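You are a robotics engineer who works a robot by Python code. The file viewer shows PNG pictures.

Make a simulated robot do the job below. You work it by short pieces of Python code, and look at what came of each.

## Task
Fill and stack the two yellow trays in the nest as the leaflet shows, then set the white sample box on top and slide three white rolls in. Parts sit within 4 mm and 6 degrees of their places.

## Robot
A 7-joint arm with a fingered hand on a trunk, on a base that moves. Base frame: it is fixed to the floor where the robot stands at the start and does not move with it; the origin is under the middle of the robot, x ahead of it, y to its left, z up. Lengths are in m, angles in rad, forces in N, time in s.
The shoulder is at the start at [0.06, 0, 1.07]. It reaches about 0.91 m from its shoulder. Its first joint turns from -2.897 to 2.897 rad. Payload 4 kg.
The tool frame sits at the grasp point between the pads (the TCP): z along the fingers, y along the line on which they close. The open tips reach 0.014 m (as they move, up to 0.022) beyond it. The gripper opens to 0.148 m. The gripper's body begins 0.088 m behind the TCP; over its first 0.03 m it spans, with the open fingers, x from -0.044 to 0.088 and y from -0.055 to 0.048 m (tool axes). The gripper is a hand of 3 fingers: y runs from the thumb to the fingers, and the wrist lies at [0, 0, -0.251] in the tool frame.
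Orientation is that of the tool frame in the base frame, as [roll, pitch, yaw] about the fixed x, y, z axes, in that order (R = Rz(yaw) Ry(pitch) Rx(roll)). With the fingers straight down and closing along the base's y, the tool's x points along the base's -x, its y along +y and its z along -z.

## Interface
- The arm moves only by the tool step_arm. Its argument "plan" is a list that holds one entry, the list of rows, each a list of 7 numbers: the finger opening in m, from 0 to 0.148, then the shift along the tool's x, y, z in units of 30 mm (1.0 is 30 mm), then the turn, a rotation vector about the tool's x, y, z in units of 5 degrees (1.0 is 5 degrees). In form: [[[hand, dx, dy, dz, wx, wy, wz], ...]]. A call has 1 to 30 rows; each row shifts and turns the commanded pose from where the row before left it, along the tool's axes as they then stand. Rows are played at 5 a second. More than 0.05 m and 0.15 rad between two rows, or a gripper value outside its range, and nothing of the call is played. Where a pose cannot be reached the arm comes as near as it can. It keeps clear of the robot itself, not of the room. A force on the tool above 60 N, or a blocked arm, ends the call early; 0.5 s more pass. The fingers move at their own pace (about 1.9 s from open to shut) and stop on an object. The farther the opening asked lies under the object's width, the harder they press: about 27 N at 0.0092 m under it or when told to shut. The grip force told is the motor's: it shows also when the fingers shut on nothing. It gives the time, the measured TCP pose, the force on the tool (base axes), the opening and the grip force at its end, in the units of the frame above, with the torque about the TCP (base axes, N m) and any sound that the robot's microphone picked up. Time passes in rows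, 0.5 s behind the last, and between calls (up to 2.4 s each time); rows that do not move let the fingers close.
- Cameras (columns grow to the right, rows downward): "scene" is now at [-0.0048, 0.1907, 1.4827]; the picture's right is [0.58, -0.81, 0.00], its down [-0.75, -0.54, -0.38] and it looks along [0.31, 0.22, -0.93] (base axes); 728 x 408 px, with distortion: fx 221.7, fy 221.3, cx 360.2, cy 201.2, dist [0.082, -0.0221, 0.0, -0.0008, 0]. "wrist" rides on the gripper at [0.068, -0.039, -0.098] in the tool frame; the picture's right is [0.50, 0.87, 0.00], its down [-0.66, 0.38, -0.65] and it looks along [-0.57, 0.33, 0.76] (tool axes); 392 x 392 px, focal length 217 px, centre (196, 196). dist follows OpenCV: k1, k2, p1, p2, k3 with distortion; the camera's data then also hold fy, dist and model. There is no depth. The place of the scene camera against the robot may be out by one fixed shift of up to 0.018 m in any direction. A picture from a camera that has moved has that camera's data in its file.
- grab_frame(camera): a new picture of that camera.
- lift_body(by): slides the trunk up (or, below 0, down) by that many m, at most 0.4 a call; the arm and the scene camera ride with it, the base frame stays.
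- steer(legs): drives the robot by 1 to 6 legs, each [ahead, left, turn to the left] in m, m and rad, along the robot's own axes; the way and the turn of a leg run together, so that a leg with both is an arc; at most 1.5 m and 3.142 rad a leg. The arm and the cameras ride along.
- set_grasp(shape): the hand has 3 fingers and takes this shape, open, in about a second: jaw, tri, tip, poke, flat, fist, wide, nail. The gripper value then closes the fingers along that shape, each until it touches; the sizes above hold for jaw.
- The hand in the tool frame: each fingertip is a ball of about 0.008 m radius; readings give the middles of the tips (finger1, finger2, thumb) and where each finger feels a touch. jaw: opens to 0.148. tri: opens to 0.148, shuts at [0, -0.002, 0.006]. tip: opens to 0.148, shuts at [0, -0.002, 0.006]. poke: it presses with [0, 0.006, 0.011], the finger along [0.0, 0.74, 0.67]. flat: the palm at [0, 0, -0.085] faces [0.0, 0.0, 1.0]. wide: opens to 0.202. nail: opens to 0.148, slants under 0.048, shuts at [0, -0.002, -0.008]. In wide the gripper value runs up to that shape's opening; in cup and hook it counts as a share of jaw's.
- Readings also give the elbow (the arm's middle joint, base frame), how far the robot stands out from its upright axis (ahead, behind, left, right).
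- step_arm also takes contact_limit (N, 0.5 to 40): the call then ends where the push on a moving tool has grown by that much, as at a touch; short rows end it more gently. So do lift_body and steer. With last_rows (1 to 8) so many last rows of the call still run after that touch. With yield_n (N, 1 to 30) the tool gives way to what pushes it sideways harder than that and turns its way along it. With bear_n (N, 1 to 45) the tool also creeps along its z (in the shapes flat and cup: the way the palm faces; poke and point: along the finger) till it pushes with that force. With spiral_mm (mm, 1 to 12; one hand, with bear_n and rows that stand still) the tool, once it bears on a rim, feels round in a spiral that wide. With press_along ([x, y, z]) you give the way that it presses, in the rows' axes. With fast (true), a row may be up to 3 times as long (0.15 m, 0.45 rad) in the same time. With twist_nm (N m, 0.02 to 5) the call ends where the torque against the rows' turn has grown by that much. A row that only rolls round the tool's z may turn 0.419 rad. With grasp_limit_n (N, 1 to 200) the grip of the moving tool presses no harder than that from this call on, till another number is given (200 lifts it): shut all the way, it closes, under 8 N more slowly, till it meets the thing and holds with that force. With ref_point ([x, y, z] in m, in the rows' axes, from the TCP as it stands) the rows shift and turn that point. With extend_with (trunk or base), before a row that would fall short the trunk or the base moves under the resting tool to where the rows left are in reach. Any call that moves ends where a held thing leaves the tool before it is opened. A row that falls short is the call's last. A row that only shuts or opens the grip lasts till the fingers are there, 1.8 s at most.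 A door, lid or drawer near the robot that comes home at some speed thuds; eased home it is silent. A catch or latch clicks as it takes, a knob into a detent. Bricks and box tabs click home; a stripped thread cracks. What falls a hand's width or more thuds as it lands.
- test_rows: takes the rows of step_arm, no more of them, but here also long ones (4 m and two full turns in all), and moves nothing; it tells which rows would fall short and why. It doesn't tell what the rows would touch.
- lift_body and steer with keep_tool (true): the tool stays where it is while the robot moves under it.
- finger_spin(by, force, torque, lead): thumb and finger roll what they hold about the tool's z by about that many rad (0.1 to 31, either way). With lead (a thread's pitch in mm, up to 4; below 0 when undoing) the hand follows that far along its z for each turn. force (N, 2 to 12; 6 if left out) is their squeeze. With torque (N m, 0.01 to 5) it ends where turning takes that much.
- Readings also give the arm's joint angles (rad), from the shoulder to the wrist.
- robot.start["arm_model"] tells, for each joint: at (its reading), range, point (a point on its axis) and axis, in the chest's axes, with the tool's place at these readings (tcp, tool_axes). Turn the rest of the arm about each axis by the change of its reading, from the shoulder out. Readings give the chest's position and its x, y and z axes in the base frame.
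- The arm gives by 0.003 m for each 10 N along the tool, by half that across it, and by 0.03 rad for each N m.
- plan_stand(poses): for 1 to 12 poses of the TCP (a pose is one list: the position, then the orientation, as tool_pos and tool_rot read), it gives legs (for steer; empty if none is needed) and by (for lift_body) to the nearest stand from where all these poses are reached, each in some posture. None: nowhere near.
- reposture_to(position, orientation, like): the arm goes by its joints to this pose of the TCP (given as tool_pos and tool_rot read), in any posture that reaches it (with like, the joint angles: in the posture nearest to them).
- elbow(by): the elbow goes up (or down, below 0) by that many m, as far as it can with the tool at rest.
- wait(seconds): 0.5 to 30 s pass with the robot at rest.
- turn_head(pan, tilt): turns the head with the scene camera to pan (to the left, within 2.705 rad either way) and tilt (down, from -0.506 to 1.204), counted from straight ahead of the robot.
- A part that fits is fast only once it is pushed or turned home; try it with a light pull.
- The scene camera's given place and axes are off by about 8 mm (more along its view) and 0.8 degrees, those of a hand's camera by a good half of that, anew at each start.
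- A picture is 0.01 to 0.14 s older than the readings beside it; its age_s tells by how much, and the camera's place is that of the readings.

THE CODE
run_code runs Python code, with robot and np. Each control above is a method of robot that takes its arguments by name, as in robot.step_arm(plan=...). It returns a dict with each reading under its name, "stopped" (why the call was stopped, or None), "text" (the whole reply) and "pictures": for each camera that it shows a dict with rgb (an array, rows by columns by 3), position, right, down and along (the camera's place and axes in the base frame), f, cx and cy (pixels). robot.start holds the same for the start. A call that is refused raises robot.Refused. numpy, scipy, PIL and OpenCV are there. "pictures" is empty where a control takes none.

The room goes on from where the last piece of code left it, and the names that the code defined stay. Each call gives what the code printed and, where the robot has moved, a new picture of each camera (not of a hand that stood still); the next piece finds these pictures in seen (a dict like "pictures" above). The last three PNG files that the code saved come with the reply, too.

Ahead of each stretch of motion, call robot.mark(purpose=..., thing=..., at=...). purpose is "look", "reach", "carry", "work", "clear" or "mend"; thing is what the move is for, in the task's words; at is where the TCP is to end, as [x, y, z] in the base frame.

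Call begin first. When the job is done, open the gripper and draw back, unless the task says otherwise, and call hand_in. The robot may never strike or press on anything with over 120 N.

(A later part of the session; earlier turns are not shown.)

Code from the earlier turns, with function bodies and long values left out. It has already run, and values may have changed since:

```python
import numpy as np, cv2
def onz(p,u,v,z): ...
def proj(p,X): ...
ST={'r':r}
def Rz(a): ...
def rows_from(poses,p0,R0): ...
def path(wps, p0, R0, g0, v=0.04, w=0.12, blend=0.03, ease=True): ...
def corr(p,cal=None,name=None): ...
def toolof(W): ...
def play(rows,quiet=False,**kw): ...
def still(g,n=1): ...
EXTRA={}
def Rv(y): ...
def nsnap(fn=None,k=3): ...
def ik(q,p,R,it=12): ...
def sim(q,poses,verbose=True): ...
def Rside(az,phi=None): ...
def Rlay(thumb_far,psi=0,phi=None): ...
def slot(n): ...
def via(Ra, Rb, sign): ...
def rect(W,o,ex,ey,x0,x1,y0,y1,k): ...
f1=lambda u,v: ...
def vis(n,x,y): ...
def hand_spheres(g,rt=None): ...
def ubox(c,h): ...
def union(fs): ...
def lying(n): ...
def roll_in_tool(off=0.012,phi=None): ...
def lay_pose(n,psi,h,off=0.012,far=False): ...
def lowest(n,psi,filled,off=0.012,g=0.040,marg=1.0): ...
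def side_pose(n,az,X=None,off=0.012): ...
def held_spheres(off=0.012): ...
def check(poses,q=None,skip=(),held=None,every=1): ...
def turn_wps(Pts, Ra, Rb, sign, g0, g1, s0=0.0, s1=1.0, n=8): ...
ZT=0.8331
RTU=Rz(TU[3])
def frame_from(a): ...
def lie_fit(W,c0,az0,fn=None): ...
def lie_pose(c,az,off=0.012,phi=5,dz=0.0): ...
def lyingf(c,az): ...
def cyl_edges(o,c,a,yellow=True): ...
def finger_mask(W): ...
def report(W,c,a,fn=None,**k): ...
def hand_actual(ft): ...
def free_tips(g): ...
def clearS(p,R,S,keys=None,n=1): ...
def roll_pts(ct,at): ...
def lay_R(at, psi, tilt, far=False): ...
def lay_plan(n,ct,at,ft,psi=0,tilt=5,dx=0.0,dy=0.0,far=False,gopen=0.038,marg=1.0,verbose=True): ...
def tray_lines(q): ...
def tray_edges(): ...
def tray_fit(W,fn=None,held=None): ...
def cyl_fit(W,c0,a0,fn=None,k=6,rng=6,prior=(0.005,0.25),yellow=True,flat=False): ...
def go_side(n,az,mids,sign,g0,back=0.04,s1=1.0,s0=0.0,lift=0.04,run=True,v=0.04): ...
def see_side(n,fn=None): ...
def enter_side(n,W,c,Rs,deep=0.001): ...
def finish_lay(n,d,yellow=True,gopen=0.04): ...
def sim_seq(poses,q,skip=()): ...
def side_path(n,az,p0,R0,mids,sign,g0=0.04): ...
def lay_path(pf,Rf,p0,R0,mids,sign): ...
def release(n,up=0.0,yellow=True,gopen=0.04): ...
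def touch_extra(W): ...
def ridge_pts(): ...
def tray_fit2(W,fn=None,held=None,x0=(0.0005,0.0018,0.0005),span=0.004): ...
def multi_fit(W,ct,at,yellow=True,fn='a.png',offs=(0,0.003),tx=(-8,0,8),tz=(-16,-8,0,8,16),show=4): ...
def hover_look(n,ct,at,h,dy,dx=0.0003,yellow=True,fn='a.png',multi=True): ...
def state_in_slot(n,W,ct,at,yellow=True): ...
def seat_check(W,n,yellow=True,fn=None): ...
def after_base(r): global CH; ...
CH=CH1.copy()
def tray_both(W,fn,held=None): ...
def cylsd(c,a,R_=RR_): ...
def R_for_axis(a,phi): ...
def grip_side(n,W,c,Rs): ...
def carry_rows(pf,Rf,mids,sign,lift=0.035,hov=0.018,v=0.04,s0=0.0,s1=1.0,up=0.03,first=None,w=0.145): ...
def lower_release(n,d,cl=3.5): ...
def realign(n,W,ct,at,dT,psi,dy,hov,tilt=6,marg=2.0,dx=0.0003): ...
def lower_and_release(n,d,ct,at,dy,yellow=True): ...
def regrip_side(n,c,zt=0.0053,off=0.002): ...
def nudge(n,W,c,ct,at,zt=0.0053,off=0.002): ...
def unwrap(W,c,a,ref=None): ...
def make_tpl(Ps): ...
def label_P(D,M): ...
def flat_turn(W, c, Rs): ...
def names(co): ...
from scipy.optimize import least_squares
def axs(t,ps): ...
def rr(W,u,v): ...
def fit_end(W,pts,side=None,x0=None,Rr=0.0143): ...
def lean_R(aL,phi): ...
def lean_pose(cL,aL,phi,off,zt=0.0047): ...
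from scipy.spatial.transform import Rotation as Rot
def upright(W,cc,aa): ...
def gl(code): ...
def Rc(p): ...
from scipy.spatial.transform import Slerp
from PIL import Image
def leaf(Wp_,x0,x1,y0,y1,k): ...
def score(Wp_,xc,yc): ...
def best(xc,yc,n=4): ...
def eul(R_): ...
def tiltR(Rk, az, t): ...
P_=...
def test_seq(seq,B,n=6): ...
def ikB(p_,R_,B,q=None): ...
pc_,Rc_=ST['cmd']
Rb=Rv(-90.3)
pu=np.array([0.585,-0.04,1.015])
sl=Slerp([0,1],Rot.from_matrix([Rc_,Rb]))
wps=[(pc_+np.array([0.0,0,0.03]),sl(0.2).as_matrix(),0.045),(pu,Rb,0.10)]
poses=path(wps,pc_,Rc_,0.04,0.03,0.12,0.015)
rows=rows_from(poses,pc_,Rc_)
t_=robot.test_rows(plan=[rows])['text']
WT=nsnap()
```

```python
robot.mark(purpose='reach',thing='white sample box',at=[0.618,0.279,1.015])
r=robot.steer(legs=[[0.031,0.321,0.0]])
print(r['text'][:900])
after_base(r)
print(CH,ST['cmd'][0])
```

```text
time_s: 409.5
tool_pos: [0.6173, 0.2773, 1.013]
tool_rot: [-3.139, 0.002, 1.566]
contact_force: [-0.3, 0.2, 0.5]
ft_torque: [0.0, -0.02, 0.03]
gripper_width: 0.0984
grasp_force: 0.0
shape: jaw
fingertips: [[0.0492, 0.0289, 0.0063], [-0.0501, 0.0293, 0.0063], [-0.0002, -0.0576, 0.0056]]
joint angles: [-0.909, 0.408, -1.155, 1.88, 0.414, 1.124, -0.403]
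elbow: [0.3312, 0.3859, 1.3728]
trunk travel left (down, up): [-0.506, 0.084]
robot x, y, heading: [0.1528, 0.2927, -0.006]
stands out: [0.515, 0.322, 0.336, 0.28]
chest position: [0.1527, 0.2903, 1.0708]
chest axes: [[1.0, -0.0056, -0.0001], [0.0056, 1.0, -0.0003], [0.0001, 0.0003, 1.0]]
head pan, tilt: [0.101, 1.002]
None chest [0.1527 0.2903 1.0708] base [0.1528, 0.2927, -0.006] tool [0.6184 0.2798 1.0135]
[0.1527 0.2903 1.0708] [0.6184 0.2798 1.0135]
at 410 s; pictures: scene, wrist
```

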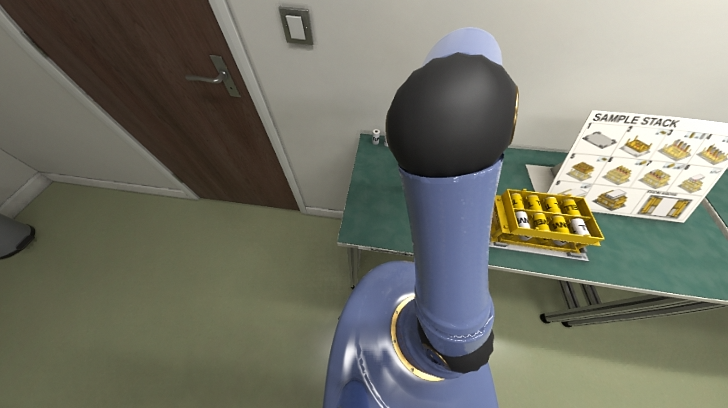

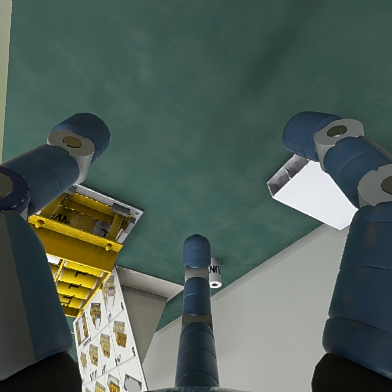

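```python
pc_,Rc_=ST['cmd']
Rb=Rv(-89.0); pa=np.array([0.800,0.271,0.925])
poses=path([(np.array([0.74,0.274,0.965]),Rb,0.14),(pa,Rb,0.148)],pc_,Rc_,ST['g'],0.04,0.12,0.03)
rows=rows_from(poses,pc_,Rc_)
t_=robot.test_rows(plan=[rows])['text']; print(t_[:22]); check(poses)
robot.mark(purpose='reach',thing='white sample box',at=[float(v) for v in pa])
r=play(rows+still(0.148,1))
WX=nsnap('a.png',4)
```

```text
every row is in reach

hand mm [(160.6, 'table'), (133.3, 'box'), (103.9, 'box'), (82.0, 'box'), (63.7, 'box'), (49.1, 'box'), (43.4, 'box')] min (43.4, 'box', 6) | arm (0.096, 'wall') ik 0.0 q [-0.38  0.99 -0.84  1.13  0.7   1.3  -0.42] margin 0.71
t 411.5 stop None | pos [0.7993 0.2713 0.9262] err mm [-0.7  0.3  1.2] mrad [-3. -3.  4.] rd [-0.9 -1.7 -1.5] F [0.3, 0.1, 0.0] T [0.0, 0.06, -0.01] w 0.147 gf 0.1 q [-0.386, 0.979, -0.843, 1.147, 0.7, 1.29, -0.426]
  > fingertips: [[0.0709, 0.0408, 0.0052], [-0.0718, 0.0429, 0.0062], [-0.0002, -0.0828, 0.0069]]
at 411 s; pictures: scene, wrist, a.png
```

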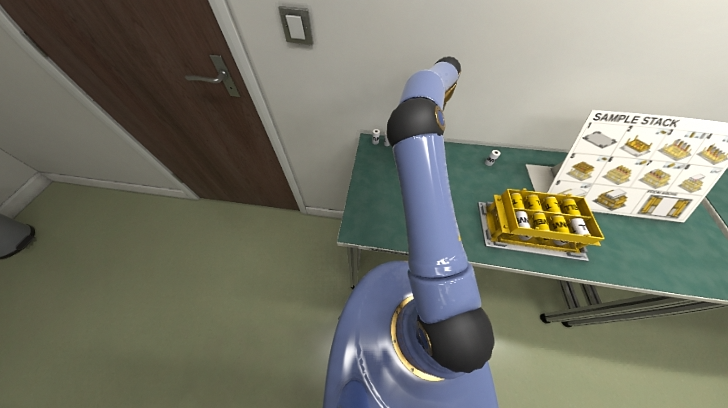

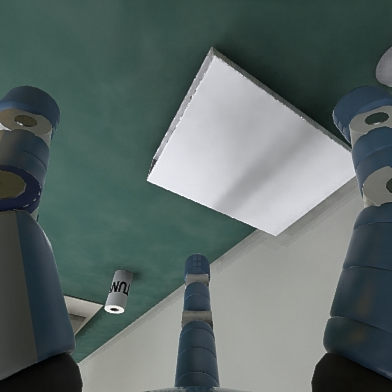

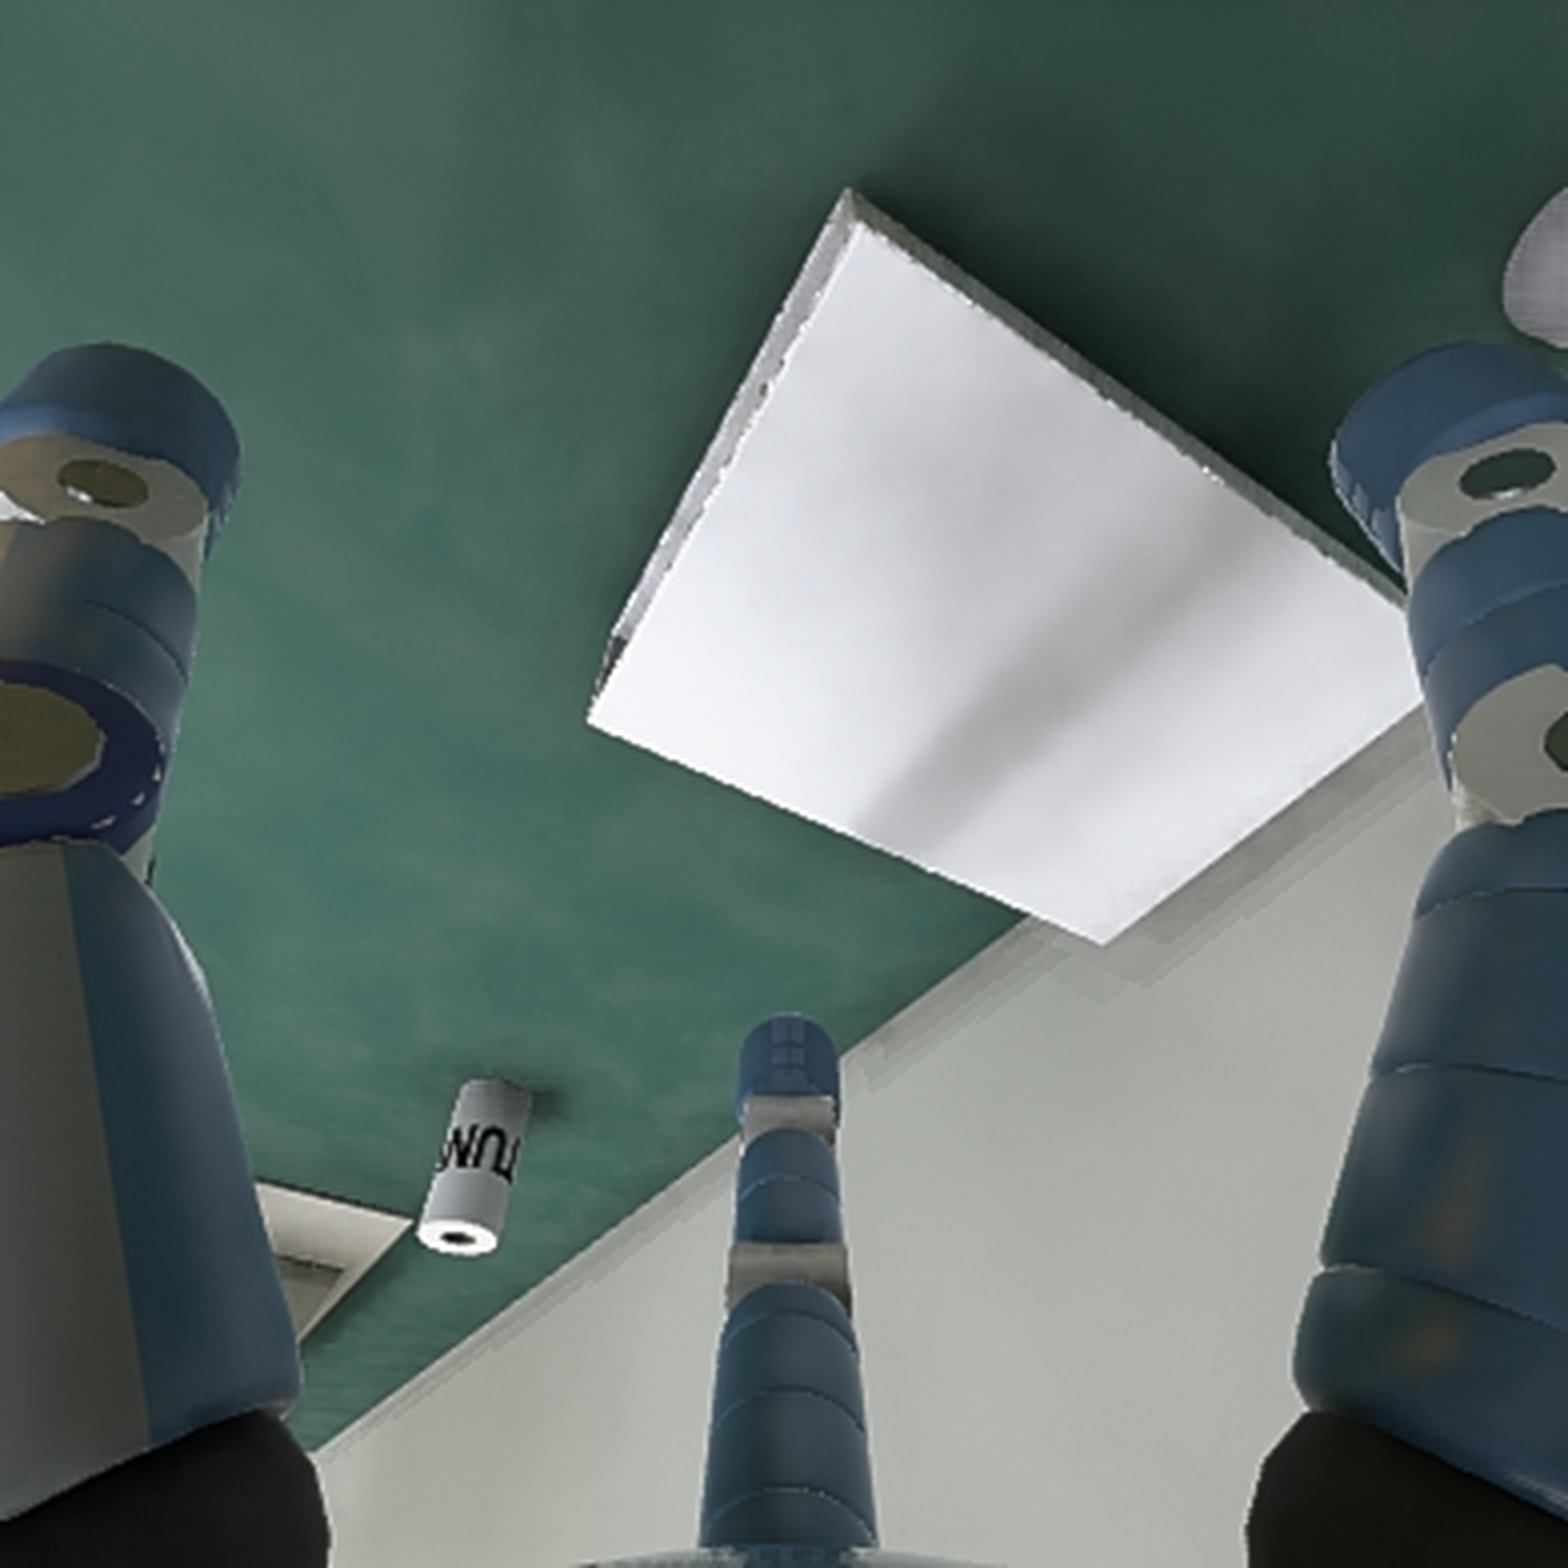

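```python
import cv2
q_=corr(WX)
for nm,(u,v,z) in dict(FLt=(862,222,ZT+.037),FRt=(587,720,ZT+.037),BRt=(1103,946,ZT+.037),FLb=(848,187,ZT),FRb=(612,632,ZT),back=(1420,703,ZT+.037),left=(1400,607,ZT+.037)).items():
    print(nm,onz(q_,u/4-0.5,v/4-0.5,z).round(4))
def hand_mask(Wp_,grow=3):
    q_=corr(Wp_); p_,R_=toolof(Wp_); S=hand_actual(np.array(Wp_['r']['fingertips']))
    m=np.zeros((392,392),np.uint8)
    for s_ in S[:72]:
        X=p_+R_@s_[:3]; d=(X-q_['position'])@np.array(q_['along'])
        if d<0.01: continue
        uv=np.ravel(proj(q_,X)); rad=217*(s_[3]+0.002)/d*np.sqrt(1+(np.linalg.norm(uv-196)/217)**2)
        if np.abs(uv).max()<2000: cv2.circle(m,(int(uv[0]),int(uv[1])),int(rad+grow),1,-1)
    return m>0
def box_edges(L,Wd,H,n=24):
    # returns sample points, edge directions and the two face normals of each edge (box frame: origin bottom centre)
    E=[]; t=np.linspace(-0.46,0.46,n)
    for sy in (-1,1):
        for z,nz in ((H,1),(0,-1)):
            for u in t: E.append(([u*L,sy*Wd/2,z],[1,0,0],[0,sy,0],[0,0,nz]))
    for sx in (-1,1):
        for z,nz in ((H,1),(0,-1)):
            for u in t: E.append(([sx*L/2,u*Wd,z],[0,1,0],[sx,0,0],[0,0,nz]))
        for sy in (-1,1):
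            for u in np.linspace(0.15,0.85,6): E.append(([sx*L/2,sy*Wd/2,u*H],[0,0,1],[sx,0,0],[0,sy,0]))
    return [np.array([e_[i] for e_ in E],float) for i in range(4)]
def box_fit(Wp_,c0,R0,dims,free='xyw',fn=None,rng=(6,3,2),mask=None,prior=None,thr=8):
    q_=corr(Wp_); g=cv2.GaussianBlur(np.asarray(Wp_['rgb'],np.float32),(0,0),0.6); m=hand_mask(Wp_) if mask is None else mask
    names='xyzrpwLWH'; idx=[names.index(k) for k in free]; x=np.zeros(9)
    def model(x):
        P,D,N1,N2=box_edges(*(np.array(dims)+x[6:9])); Rb_=Rot.from_rotvec(x[3:6]).as_matrix()@R0; cb=c0+x[:3]
        return cb+P@Rb_.T,D@Rb_.T,N1@Rb_.T,N2@Rb_.T,cb,Rb_
    def pr(X): 
        Y=(X-q_['position'])@Rc(q_); return Y[:,:2]/Y[:,2:]*q_['f']+[q_['cx'],q_['cy']],Y[:,2]
    for rg in rng:
        X,D,N1,N2,_,_=model(x); V=q_['position']-X; V/=np.linalg.norm(V,axis=1)[:,None]
        uv,dep=pr(X); tn=pr(X+D*0.001)[0]-uv; tn/=np.linalg.norm(tn,axis=1)[:,None]; nn=np.stack([-tn[:,1],tn[:,0]],1)
        f1=(N1*V).sum(1); f2=(N2*V).sum(1)
        ok=((f1>0.02)|(f2>0.02))&(dep>0.02)&(uv.min(1)>8)&(uv.max(1)<383)
        obs=[];ii=[]
        for i in np.where(ok)[0]:
            s=np.arange(-rg-1,rg+1.01,0.25); pp=uv[i]+s[:,None]*nn[i]
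            if m[np.clip(pp[:,1].round().astype(int),0,391),np.clip(pp[:,0].round().astype(int),0,391)].any(): continue
            val=np.mean([cv2.remap(g,(pp[:,0]+k*tn[i,0]).astype(np.float32)[None],(pp[:,1]+k*tn[i,1]).astype(np.float32)[None],cv2.INTER_LINEAR)[0] for k in (-1,0,1)],0)
            gr=np.linalg.norm(val[4:]-val[:-4],axis=1)/1.73; ss=s[2:-2]; j=np.argmax(gr*(1-0.3*(ss/(rg+1))**2))
            if gr[j]<thr or j in (0,len(gr)-1): continue
            w_=np.clip(gr-0.6*gr[j],0,None)*(np.abs(ss-ss[j])<=1.0); obs.append(uv[i]+nn[i]*(w_@ss/w_.sum())); ii.append(i)
        obs=np.array(obs); ii=np.array(ii)
        def res(v):
            y=x.copy(); y[idx]=v
            r_=((pr(model(y)[0][ii])[0]-obs)*nn[ii]).sum(1)
            return np.concatenate([r_,y[idx]/np.array([.01,.01,.005,.05,.05,.1,.005,.005,.005])[idx]])
        o_=least_squares(res,x[idx],loss='cauchy',f_scale=0.4,x_scale=0.001); x[idx]=o_.x
    X,D,N1,N2,cb,Rb_=model(x)
    if fn:
        im=cv2.resize(np.asarray(Wp_['rgb']).astype(np.uint8),None,fx=3,fy=3,interpolation=cv2.INTER_CUBIC); uv=pr(X)[0]
        for i in np.where(ok)[0]: cv2.circle(im,(int((uv[i,0]+.5)*3),int((uv[i,1]+.5)*3)),2,(255,0,0) if i in ii else (0,0,255),-1)
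        Image.fromarray(im).save(fn)
    print('box',cb.round(4),'rpy',np.degrees(Rot.from_matrix(Rb_).as_euler('xyz')).round(2),'dims',((np.array(dims)+x[6:9])*1000).round(1),'n',len(ii),'res',np.median(np.abs(o_.fun[:len(ii)])).round(2))
    return cb,Rb_,np.array(dims)+x[6:9]
cb,Rbx,dims=box_fit(WX,np.array([0.855,0.271,ZT]),Rz(1.0),(0.148,0.105,0.037),'xywLWH','a.png',rng=(8,4,2,2))
```

```text
FLt [0.7809 0.3237 0.8701]
FRt [0.7816 0.2176 0.8701]
BRt [0.9332 0.2184 0.8701]
FLb [0.7809 0.3235 0.8331]
FRb [0.7818 0.2169 0.8331]
back [0.9315 0.3133 0.8701]
left [0.9068 0.3253 0.8701]
box [0.8569 0.2711 0.8331] rpy [0.   0.   0.73] dims [151.5 107.1  36.9] n 132 res 0.08
at 411 s; pictures: a.png
```

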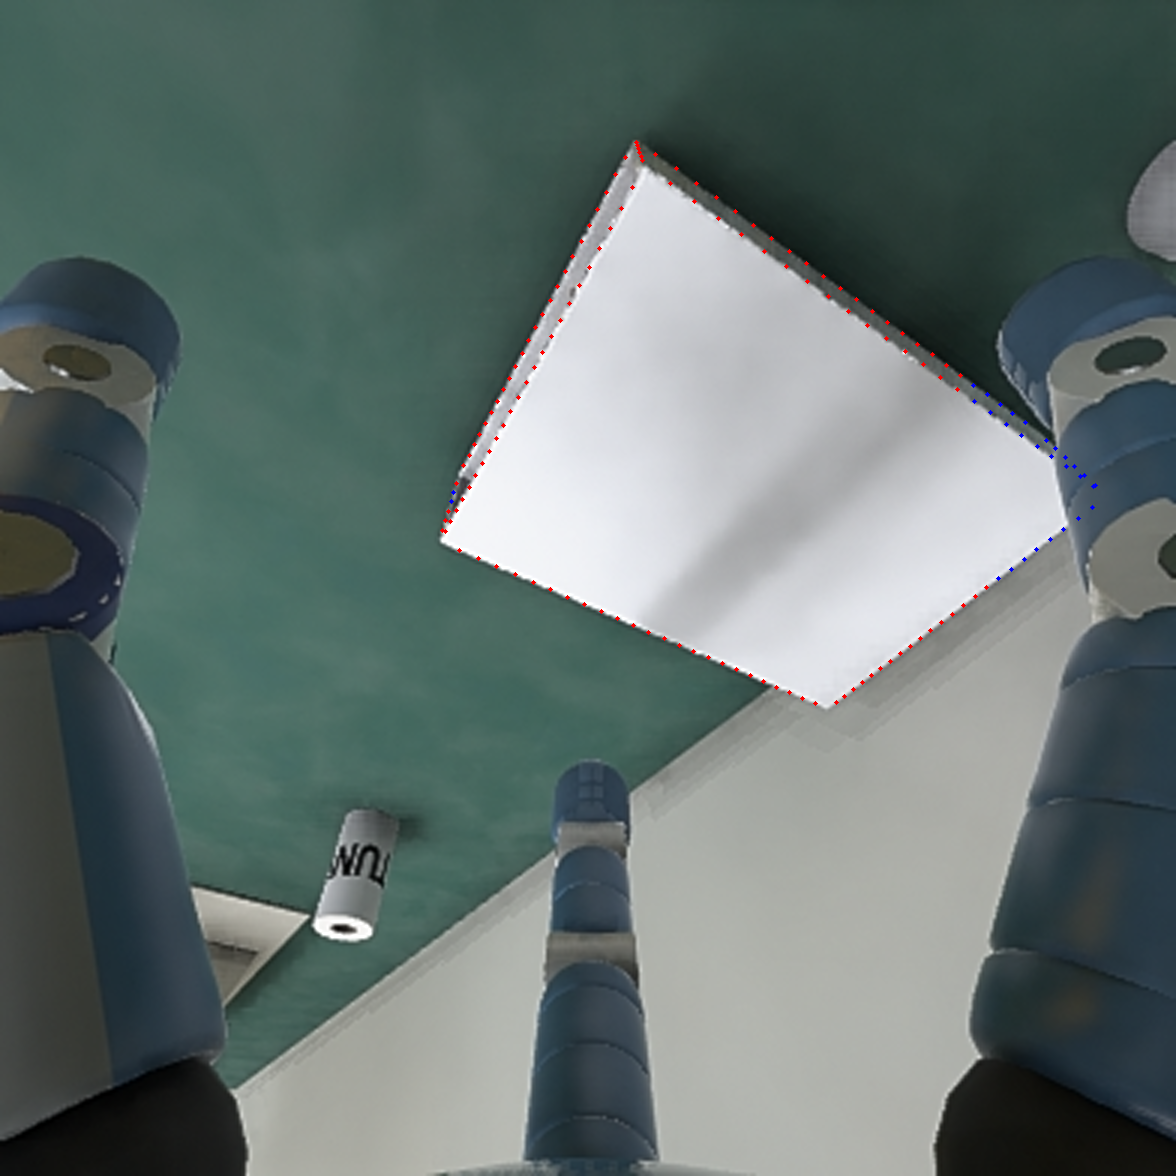

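```python
DIM=(0.150,0.106,0.037)
cb,Rbx,_=box_fit(WX,cb,Rbx,DIM,'xyzw',None,rng=(3,2))
yawb=np.degrees(np.arctan2(Rbx[1,0],Rbx[0,0]))
p,R=toolof(WX); pc_,Rc_=ST['cmd']
Rg=Rv(-90+yawb); pg=cb+Rbx@np.array([-0.027,0,0.037-0.010])
print(pg,p,pc_)
pn=pc_+(pg-p); Rn=Rg@R.T@Rc_
poses=path([(pn+np.array([-0.004,0,0.03]),Rn,0.148),(pn,Rn,0.148)],pc_,Rc_,0.148,0.025,0.12,0.015)
rows=rows_from(poses,pc_,Rc_)
t_=robot.test_rows(plan=[rows])['text']; print(t_[:22]); check(poses,skip=('box',))
robot.mark(purpose='reach',thing='white sample box',at=[float(v) for v in pg])
r=play(rows)
WX2=nsnap()
cb2,Rb2,_=box_fit(WX2,cb,Rbx,DIM,'xyzw','a.png',rng=(6,3,2))
p,R=toolof(WX2); print('box in tool',R.T@(cb2-p)*1000,np.degrees(Rot.from_matrix(R.T@Rb2).as_euler('xyz')))
```

```text
box [0.856  0.2717 0.8344] rpy [0.   0.   0.73] dims [150. 106.  37.] n 132 res 0.1
[0.829  0.2714 0.8614] [0.7993 0.2713 0.9262] [0.8   0.271 0.925]
every row is in reach

hand mm [(54.9, 'w2'), (41.4, 'w2'), (35.0, 'table'), (19.5, 'table'), (13.2, 'table')] min (13.2, 'table', 4) | arm (0.066, 'wall') ik 0.0 q [-0.29  1.16 -0.78  0.96  0.74  1.27 -0.37] margin 0.7
t 412.8 stop None | pos [0.8302 0.2714 0.8614] err mm [0.5 0.3 1.2] mrad [4. 4. 3.] rd [-0.4 -1.1 -1.7] F [0.2, 0.3, -0.4] T [0.0, -0.01, 0.02] w 0.147 gf 0.1 q [-0.293, 1.15, -0.773, 0.963, 0.737, 1.271, -0.372]
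  > fingertips: [[0.0709, 0.0408, 0.0052], [-0.0703, 0.0411, 0.0065], [-0.0002, -0.0828, 0.0069]]
box [0.856  0.2708 0.8341] rpy [0.   0.   0.65] dims [150. 106.  37.] n 90 res 0.11
box in tool [-1.099  26.0225 27.0962] [179.5746   0.4147  90.0019]
at 413 s; pictures: scene, wrist, a.png
```

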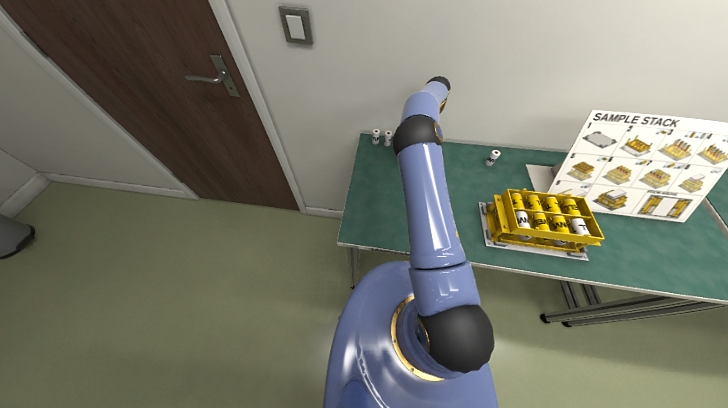

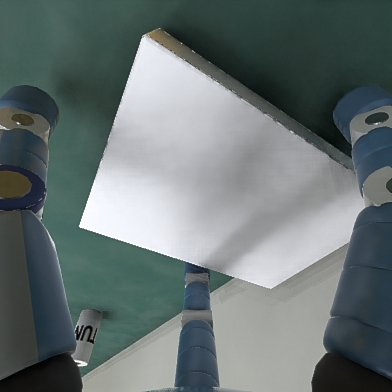

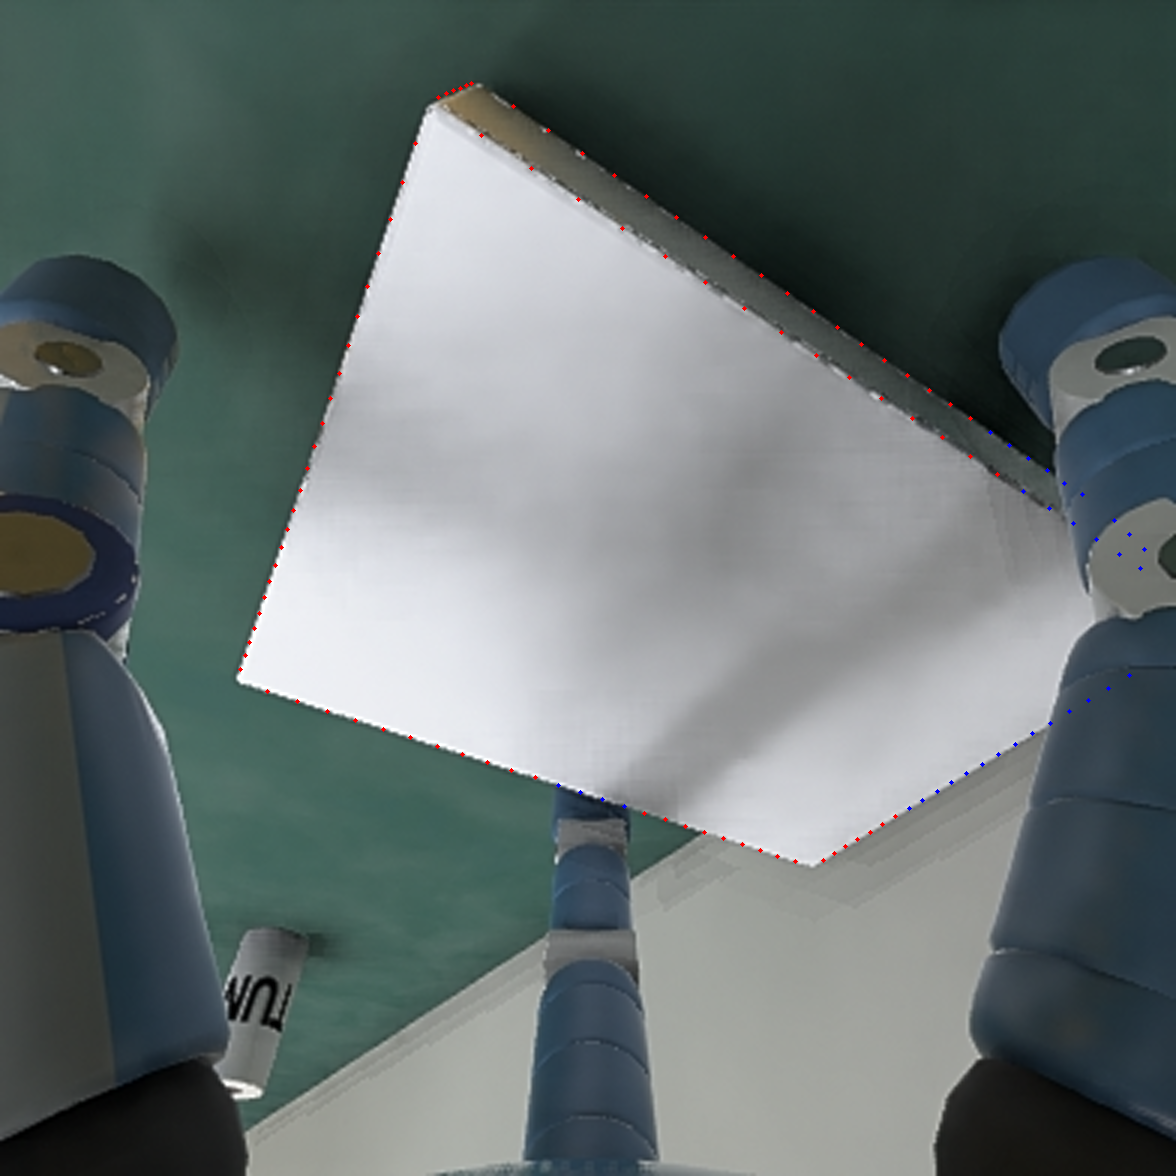

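```python
r=play(still(0.086,3),False,grasp_limit_n=16)
WX3=nsnap()
cb3,Rb3,_=box_fit(WX3,cb2,Rb2,DIM,'xyzrpw','a.png',rng=(14,8,4,2))
p,R=toolof(WX3); print('box in tool',R.T@(cb3-p)*1000,np.degrees(Rot.from_matrix(R.T@Rb3).as_euler('xyz')))
```

```text
t 415.0 stop None | pos [0.8305 0.271  0.8625] err mm [ 0.8 -0.1  2.3] mrad [ 4. -3.  3.] rd [-1.6 -1.6 -0.4] F [0.2, -0.2, -0.1] T [-0.02, -0.14, -0.04] w 0.1128 gf 16.3 q [-0.297, 1.147, -0.773, 0.972, 0.738, 1.262, -0.375]
  > mean force: [0.02, -0.08, 0.2]
  > fingertips: [[0.0579, 0.0316, 0.0055], [-0.0575, 0.0313, 0.0066], [-0.0004, -0.0552, 0.006]]
  > touch: [[0.0532, 0.0305, 0.0064], [-0.053, 0.0312, 0.0064], [0.0002, -0.053, -0.0075]]
box [0.8533 0.2702 0.8348] rpy [-0.19  0.47  0.88] dims [150. 106.  37.] n 60 res 0.09
box in tool [-1.2093 22.8036 27.7032] [179.4194  -0.4347  89.7554]
at 415 s; pictures: scene, wrist, a.png
```

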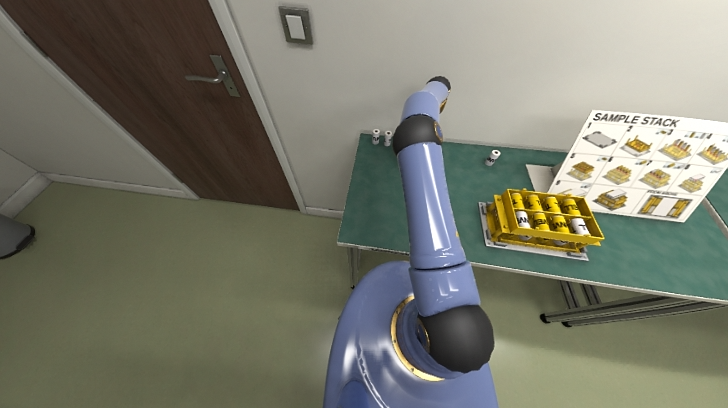

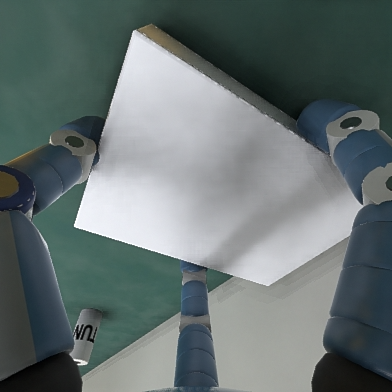

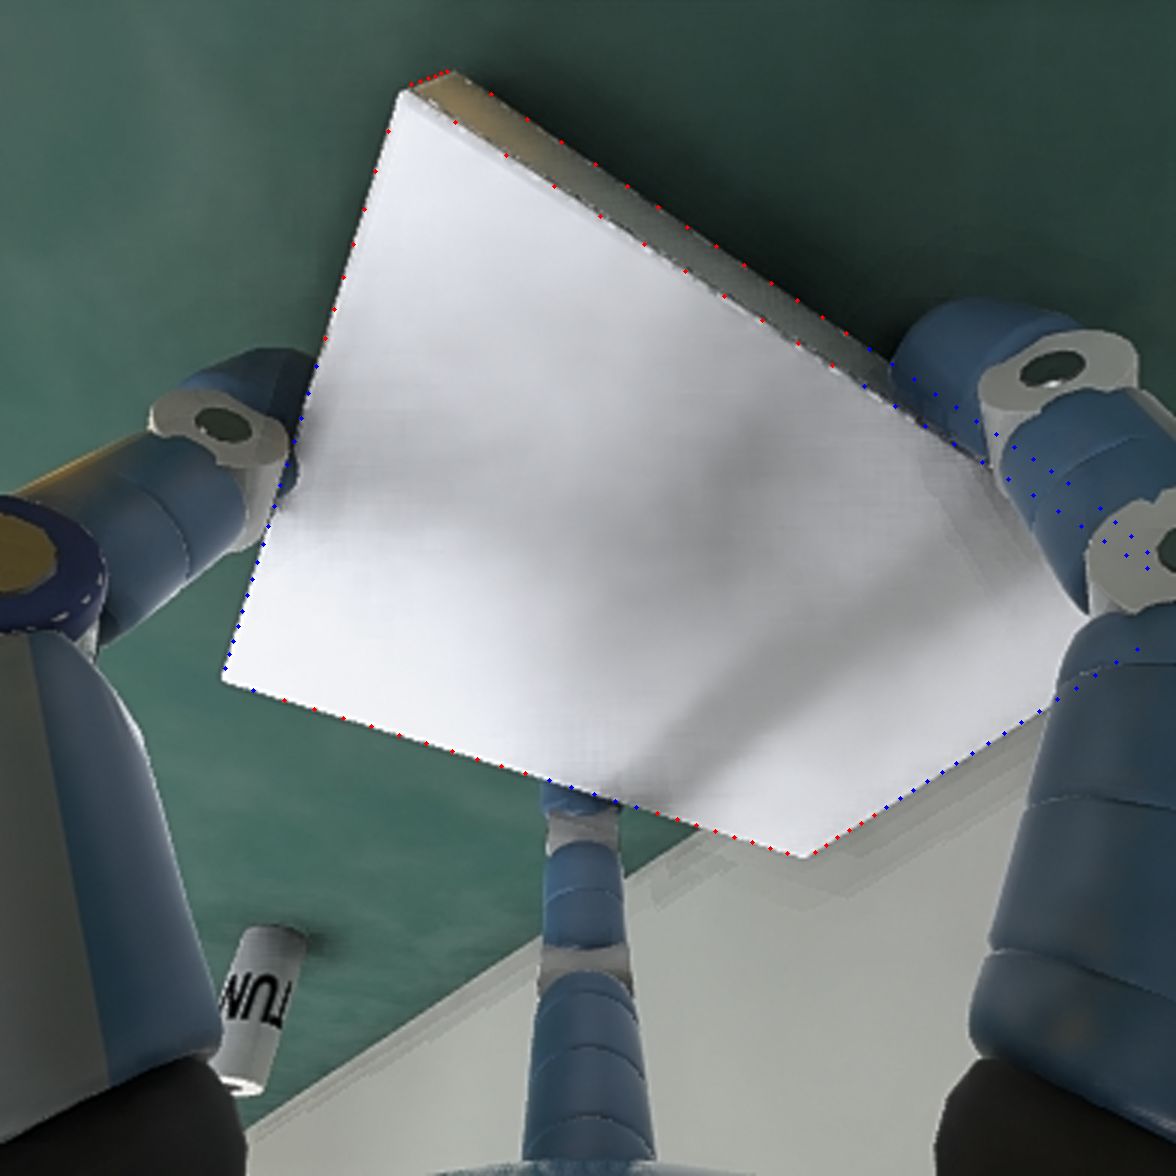

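```python
cbt=R.T@(cb3-p); Rbt=R.T@Rb3
EXTRA.pop('box',None)
cT=np.array([0.5463,-0.0696,0.9428])
Rh=RTU@Rbt.T
# keep the hand upright; only its yaw follows the box
yh=np.degrees(np.arctan2(Rh[1,1],Rh[0,1])); Rh=Rv(-90+yh); print(yh)
ph=cT+np.array([0,0,0.020])-Rh@cbt
pc_,Rc_=ST['cmd']; sl=Slerp([0,1],Rot.from_matrix([Rc_,Rh]))
G=0.086
wps=[(pc_+np.array([-0.006,0,0.03]),Rc_,G),(np.array([0.70,0.20,0.99]),sl(0.4).as_matrix(),G),(np.array([0.555,0.0,1.005]),sl(0.9).as_matrix(),G),(ph,Rh,G)]
poses=path(wps,pc_,Rc_,G,0.035,0.12,0.04)
Pb=np.array([[x_,y_,z_] for x_ in np.linspace(-.075,.075,7) for y_ in np.linspace(-.053,.053,5) for z_ in (0,.037)])
HB=np.hstack([cbt+Pb@Rbt.T,np.zeros((len(Pb),1))])
rows=rows_from(poses,pc_,Rc_); print(len(rows))
t_=robot.test_rows(plan=[rows])['text']; print(t_[:22]); check([(a_,b_,0.12) for a_,b_,_ in poses],held=HB)
print([P[0].round(3).tolist() for P in poses])
```

```text
-3.7789659493809222
17
every row is in reach

hand mm [(13.1, 'table'), (38.9, 'table'), (58.4, 'table'), (77.9, 'table'), (97.4, 'table'), (115.6, 'table'), (104.5, 'ufloor'), (84.3, 'uends'), (58.5, 'uends'), (37.0, 'uends'), (29.8, 'uends'), (24.9, 'ulugs'), (26.1, 'ulugs'), (26.7, 'ulugs'), (19.4, 'ulugs'), (15.7, 'ulugs'), (15.2, 'ulugs')] min (13.1, 'table', 0) | arm (0.069, 'wall') ik 0.0 q [ 0.17  0.61 -0.97  1.64  0.53  1.18 -1.2 ] margin 0.72
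[[0.827, 0.271, 0.875], [0.81, 0.263, 0.901], [0.786, 0.25, 0.92], [0.762, 0.236, 0.94], [0.738, 0.222, 0.959], [0.714, 0.207, 0.978], [0.692, 0.186, 0.989], [0.671, 0.161, 0.993], [0.651, 0.133, 0.995], [0.632, 0.106, 0.997], [0.612, 0.078, 0.999], [0.592, 0.051, 1.001], [0.572, 0.023, 1.003], [0.554, -0.005, 1.002], [0.539, -0.035, 0.997], [0.528, -0.058, 0.992], [0.524, -0.067, 0.991]]
at 415 s; pictures: scene, wrist
```

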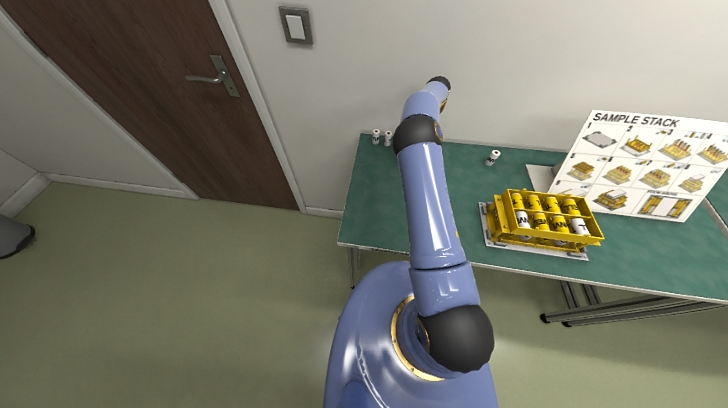

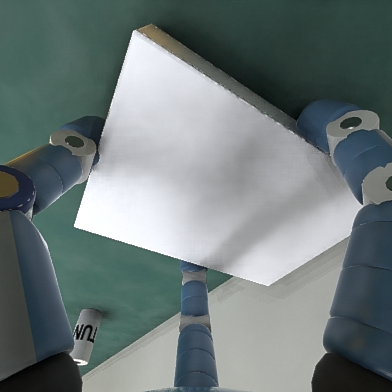

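```python
robot.mark(purpose='carry',thing='white sample box',at=[float(v) for v in ph])
r=play(rows[:2])
WX4=nsnap(); p,R=toolof(WX4)
cb4,Rb4,_=box_fit(WX4,p+R@cbt,R@Rbt,DIM,'xyzrpw','a.png',rng=(10,6,3,2))
print('box in tool',R.T@(cb4-p)*1000,np.degrees(Rot.from_matrix(R.T@Rb4).as_euler('xyz')))
```

```text
t 415.9 stop None | pos [0.8114 0.2637 0.9027] err mm [1.  0.3 1.8] mrad [ 5.  0. -2.] rd [-1.6 -2.4 -1.6] F [0.7, -0.1, -1.0] T [-0.01, 0.01, 0.0] w 0.1116 gf 15.9 q [-0.342, 1.049, -0.829, 1.089, 0.737, 1.285, -0.421]
  > fingertips: [[0.0583, 0.0316, 0.0075], [-0.0575, 0.0313, 0.0066], [-0.0001, -0.0528, 0.006]]
  > touch: [[0.0524, 0.0312, 0.006], [-0.052, 0.0309, 0.0066], [-0.0002, -0.0522, -0.0116]]
box [0.8321 0.2628 0.8752] rpy [-0.12  4.53  0.48] dims [150. 106.  37.] n 60 res 0.09
box in tool [-1.174  20.7679 27.4712] [179.4154  -4.3536  89.7194]
at 416 s; pictures: scene, wrist, a.png
```

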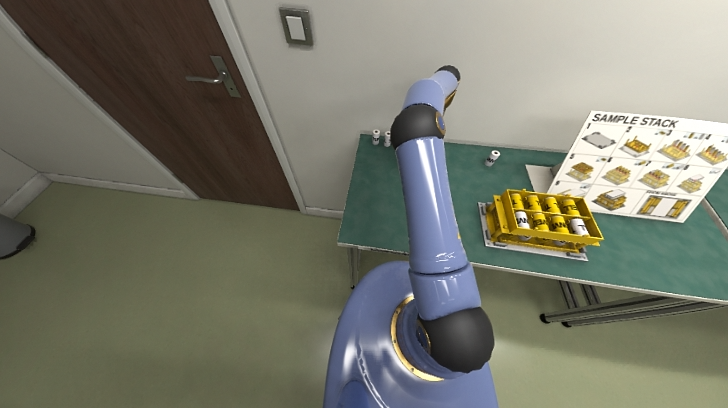

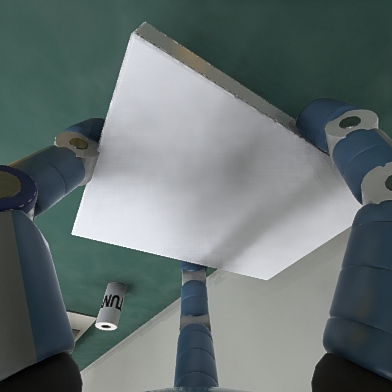

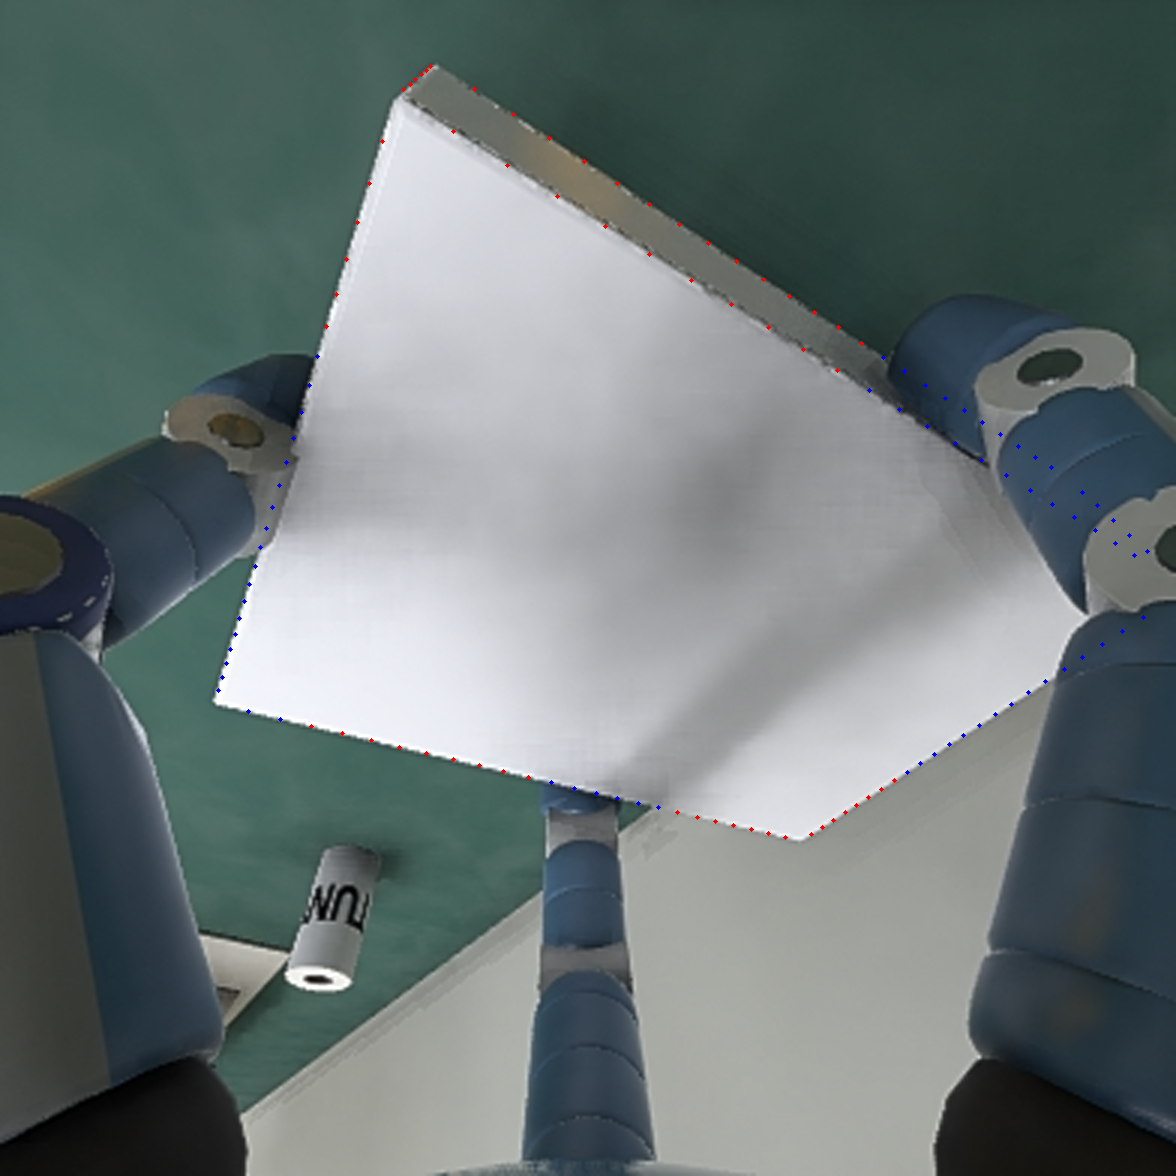

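```python
cbt=R.T@(cb4-p); Rbt=R.T@Rb4
Rh=RTU@Rbt.T
ph=cT+np.array([0,0,0.022])-Rh@cbt
pc_,Rc_=ST['cmd']; sl=Slerp([0,1],Rot.from_matrix([Rc_,Rh]))
wps=[(np.array([0.70,0.20,0.993]),sl(0.5).as_matrix(),G),(np.array([0.555,0.0,1.008]),sl(0.95).as_matrix(),G),(ph,Rh,G)]
poses=path(wps,pc_,Rc_,G,0.035,0.12,0.04)
HB=np.hstack([cbt+Pb@Rbt.T,np.zeros((len(Pb),1))])
rows=rows_from(poses,pc_,Rc_); print(len(rows))
t_=robot.test_rows(plan=[rows])['text']; print(t_[:22]); check([(a_,b_,0.12) for a_,b_,_ in poses],held=HB)
if 'every row' in t_:
    r=play(rows)
    WX5=nsnap(); p,R=toolof(WX5)
    cb5,Rb5,_=box_fit(WX5,p+R@cbt,R@Rbt,DIM,'xyzrpw','a.png',rng=(10,6,3,2))
    print('box in tool',R.T@(cb5-p)*1000,np.degrees(Rot.from_matrix(R.T@Rb5).as_euler('xyz')))
```

```text
16
every row is in reach

hand mm [(43.1, 'table'), (63.4, 'table'), (83.6, 'table'), (103.9, 'table'), (120.2, 'ufloor'), (103.4, 'ufloor'), (80.5, 'uends'), (56.8, 'uends'), (38.5, 'uends'), (34.9, 'uends'), (29.2, 'ulugs'), (30.4, 'ulugs'), (30.3, 'ulugs'), (23.0, 'ulugs'), (17.9, 'ulugs'), (16.9, 'ulugs')] min (16.9, 'ulugs', 15) | arm (0.096, 'wall') ik 0.0 q [ 0.18  0.58 -0.99  1.69  0.61  1.15 -1.27] margin 0.73
t 419.5 stop None | pos [ 0.5243 -0.0679  0.9911] err mm [ 0.7 -0.7  0.5] mrad [2. 3. 6.] rd [-1.4 -3.2 -1.7] F [0.3, 0.4, -1.6] T [-0.01, 0.06, -0.01] w 0.112 gf 16.1 q [0.173, 0.595, -1.002, 1.682, 0.62, 1.155, -1.293]
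  > fingertips: [[0.0575, 0.033, 0.0071], [-0.0587, 0.032, 0.0059], [0.0, -0.051, 0.006]]
  > touch: [[0.0531, 0.0325, 0.0053], [-0.0531, 0.0321, 0.0069], [0.0004, -0.05, -0.0124]]
box [ 0.5487 -0.0703  0.9655] rpy [ 0.16  0.19 -3.29] dims [150. 106.  37.] n 58 res 0.09
box in tool [-1.1756 22.5632 27.3515] [179.4869  -4.3836  89.8408]
at 419 s; pictures: scene, wrist, a.png
```

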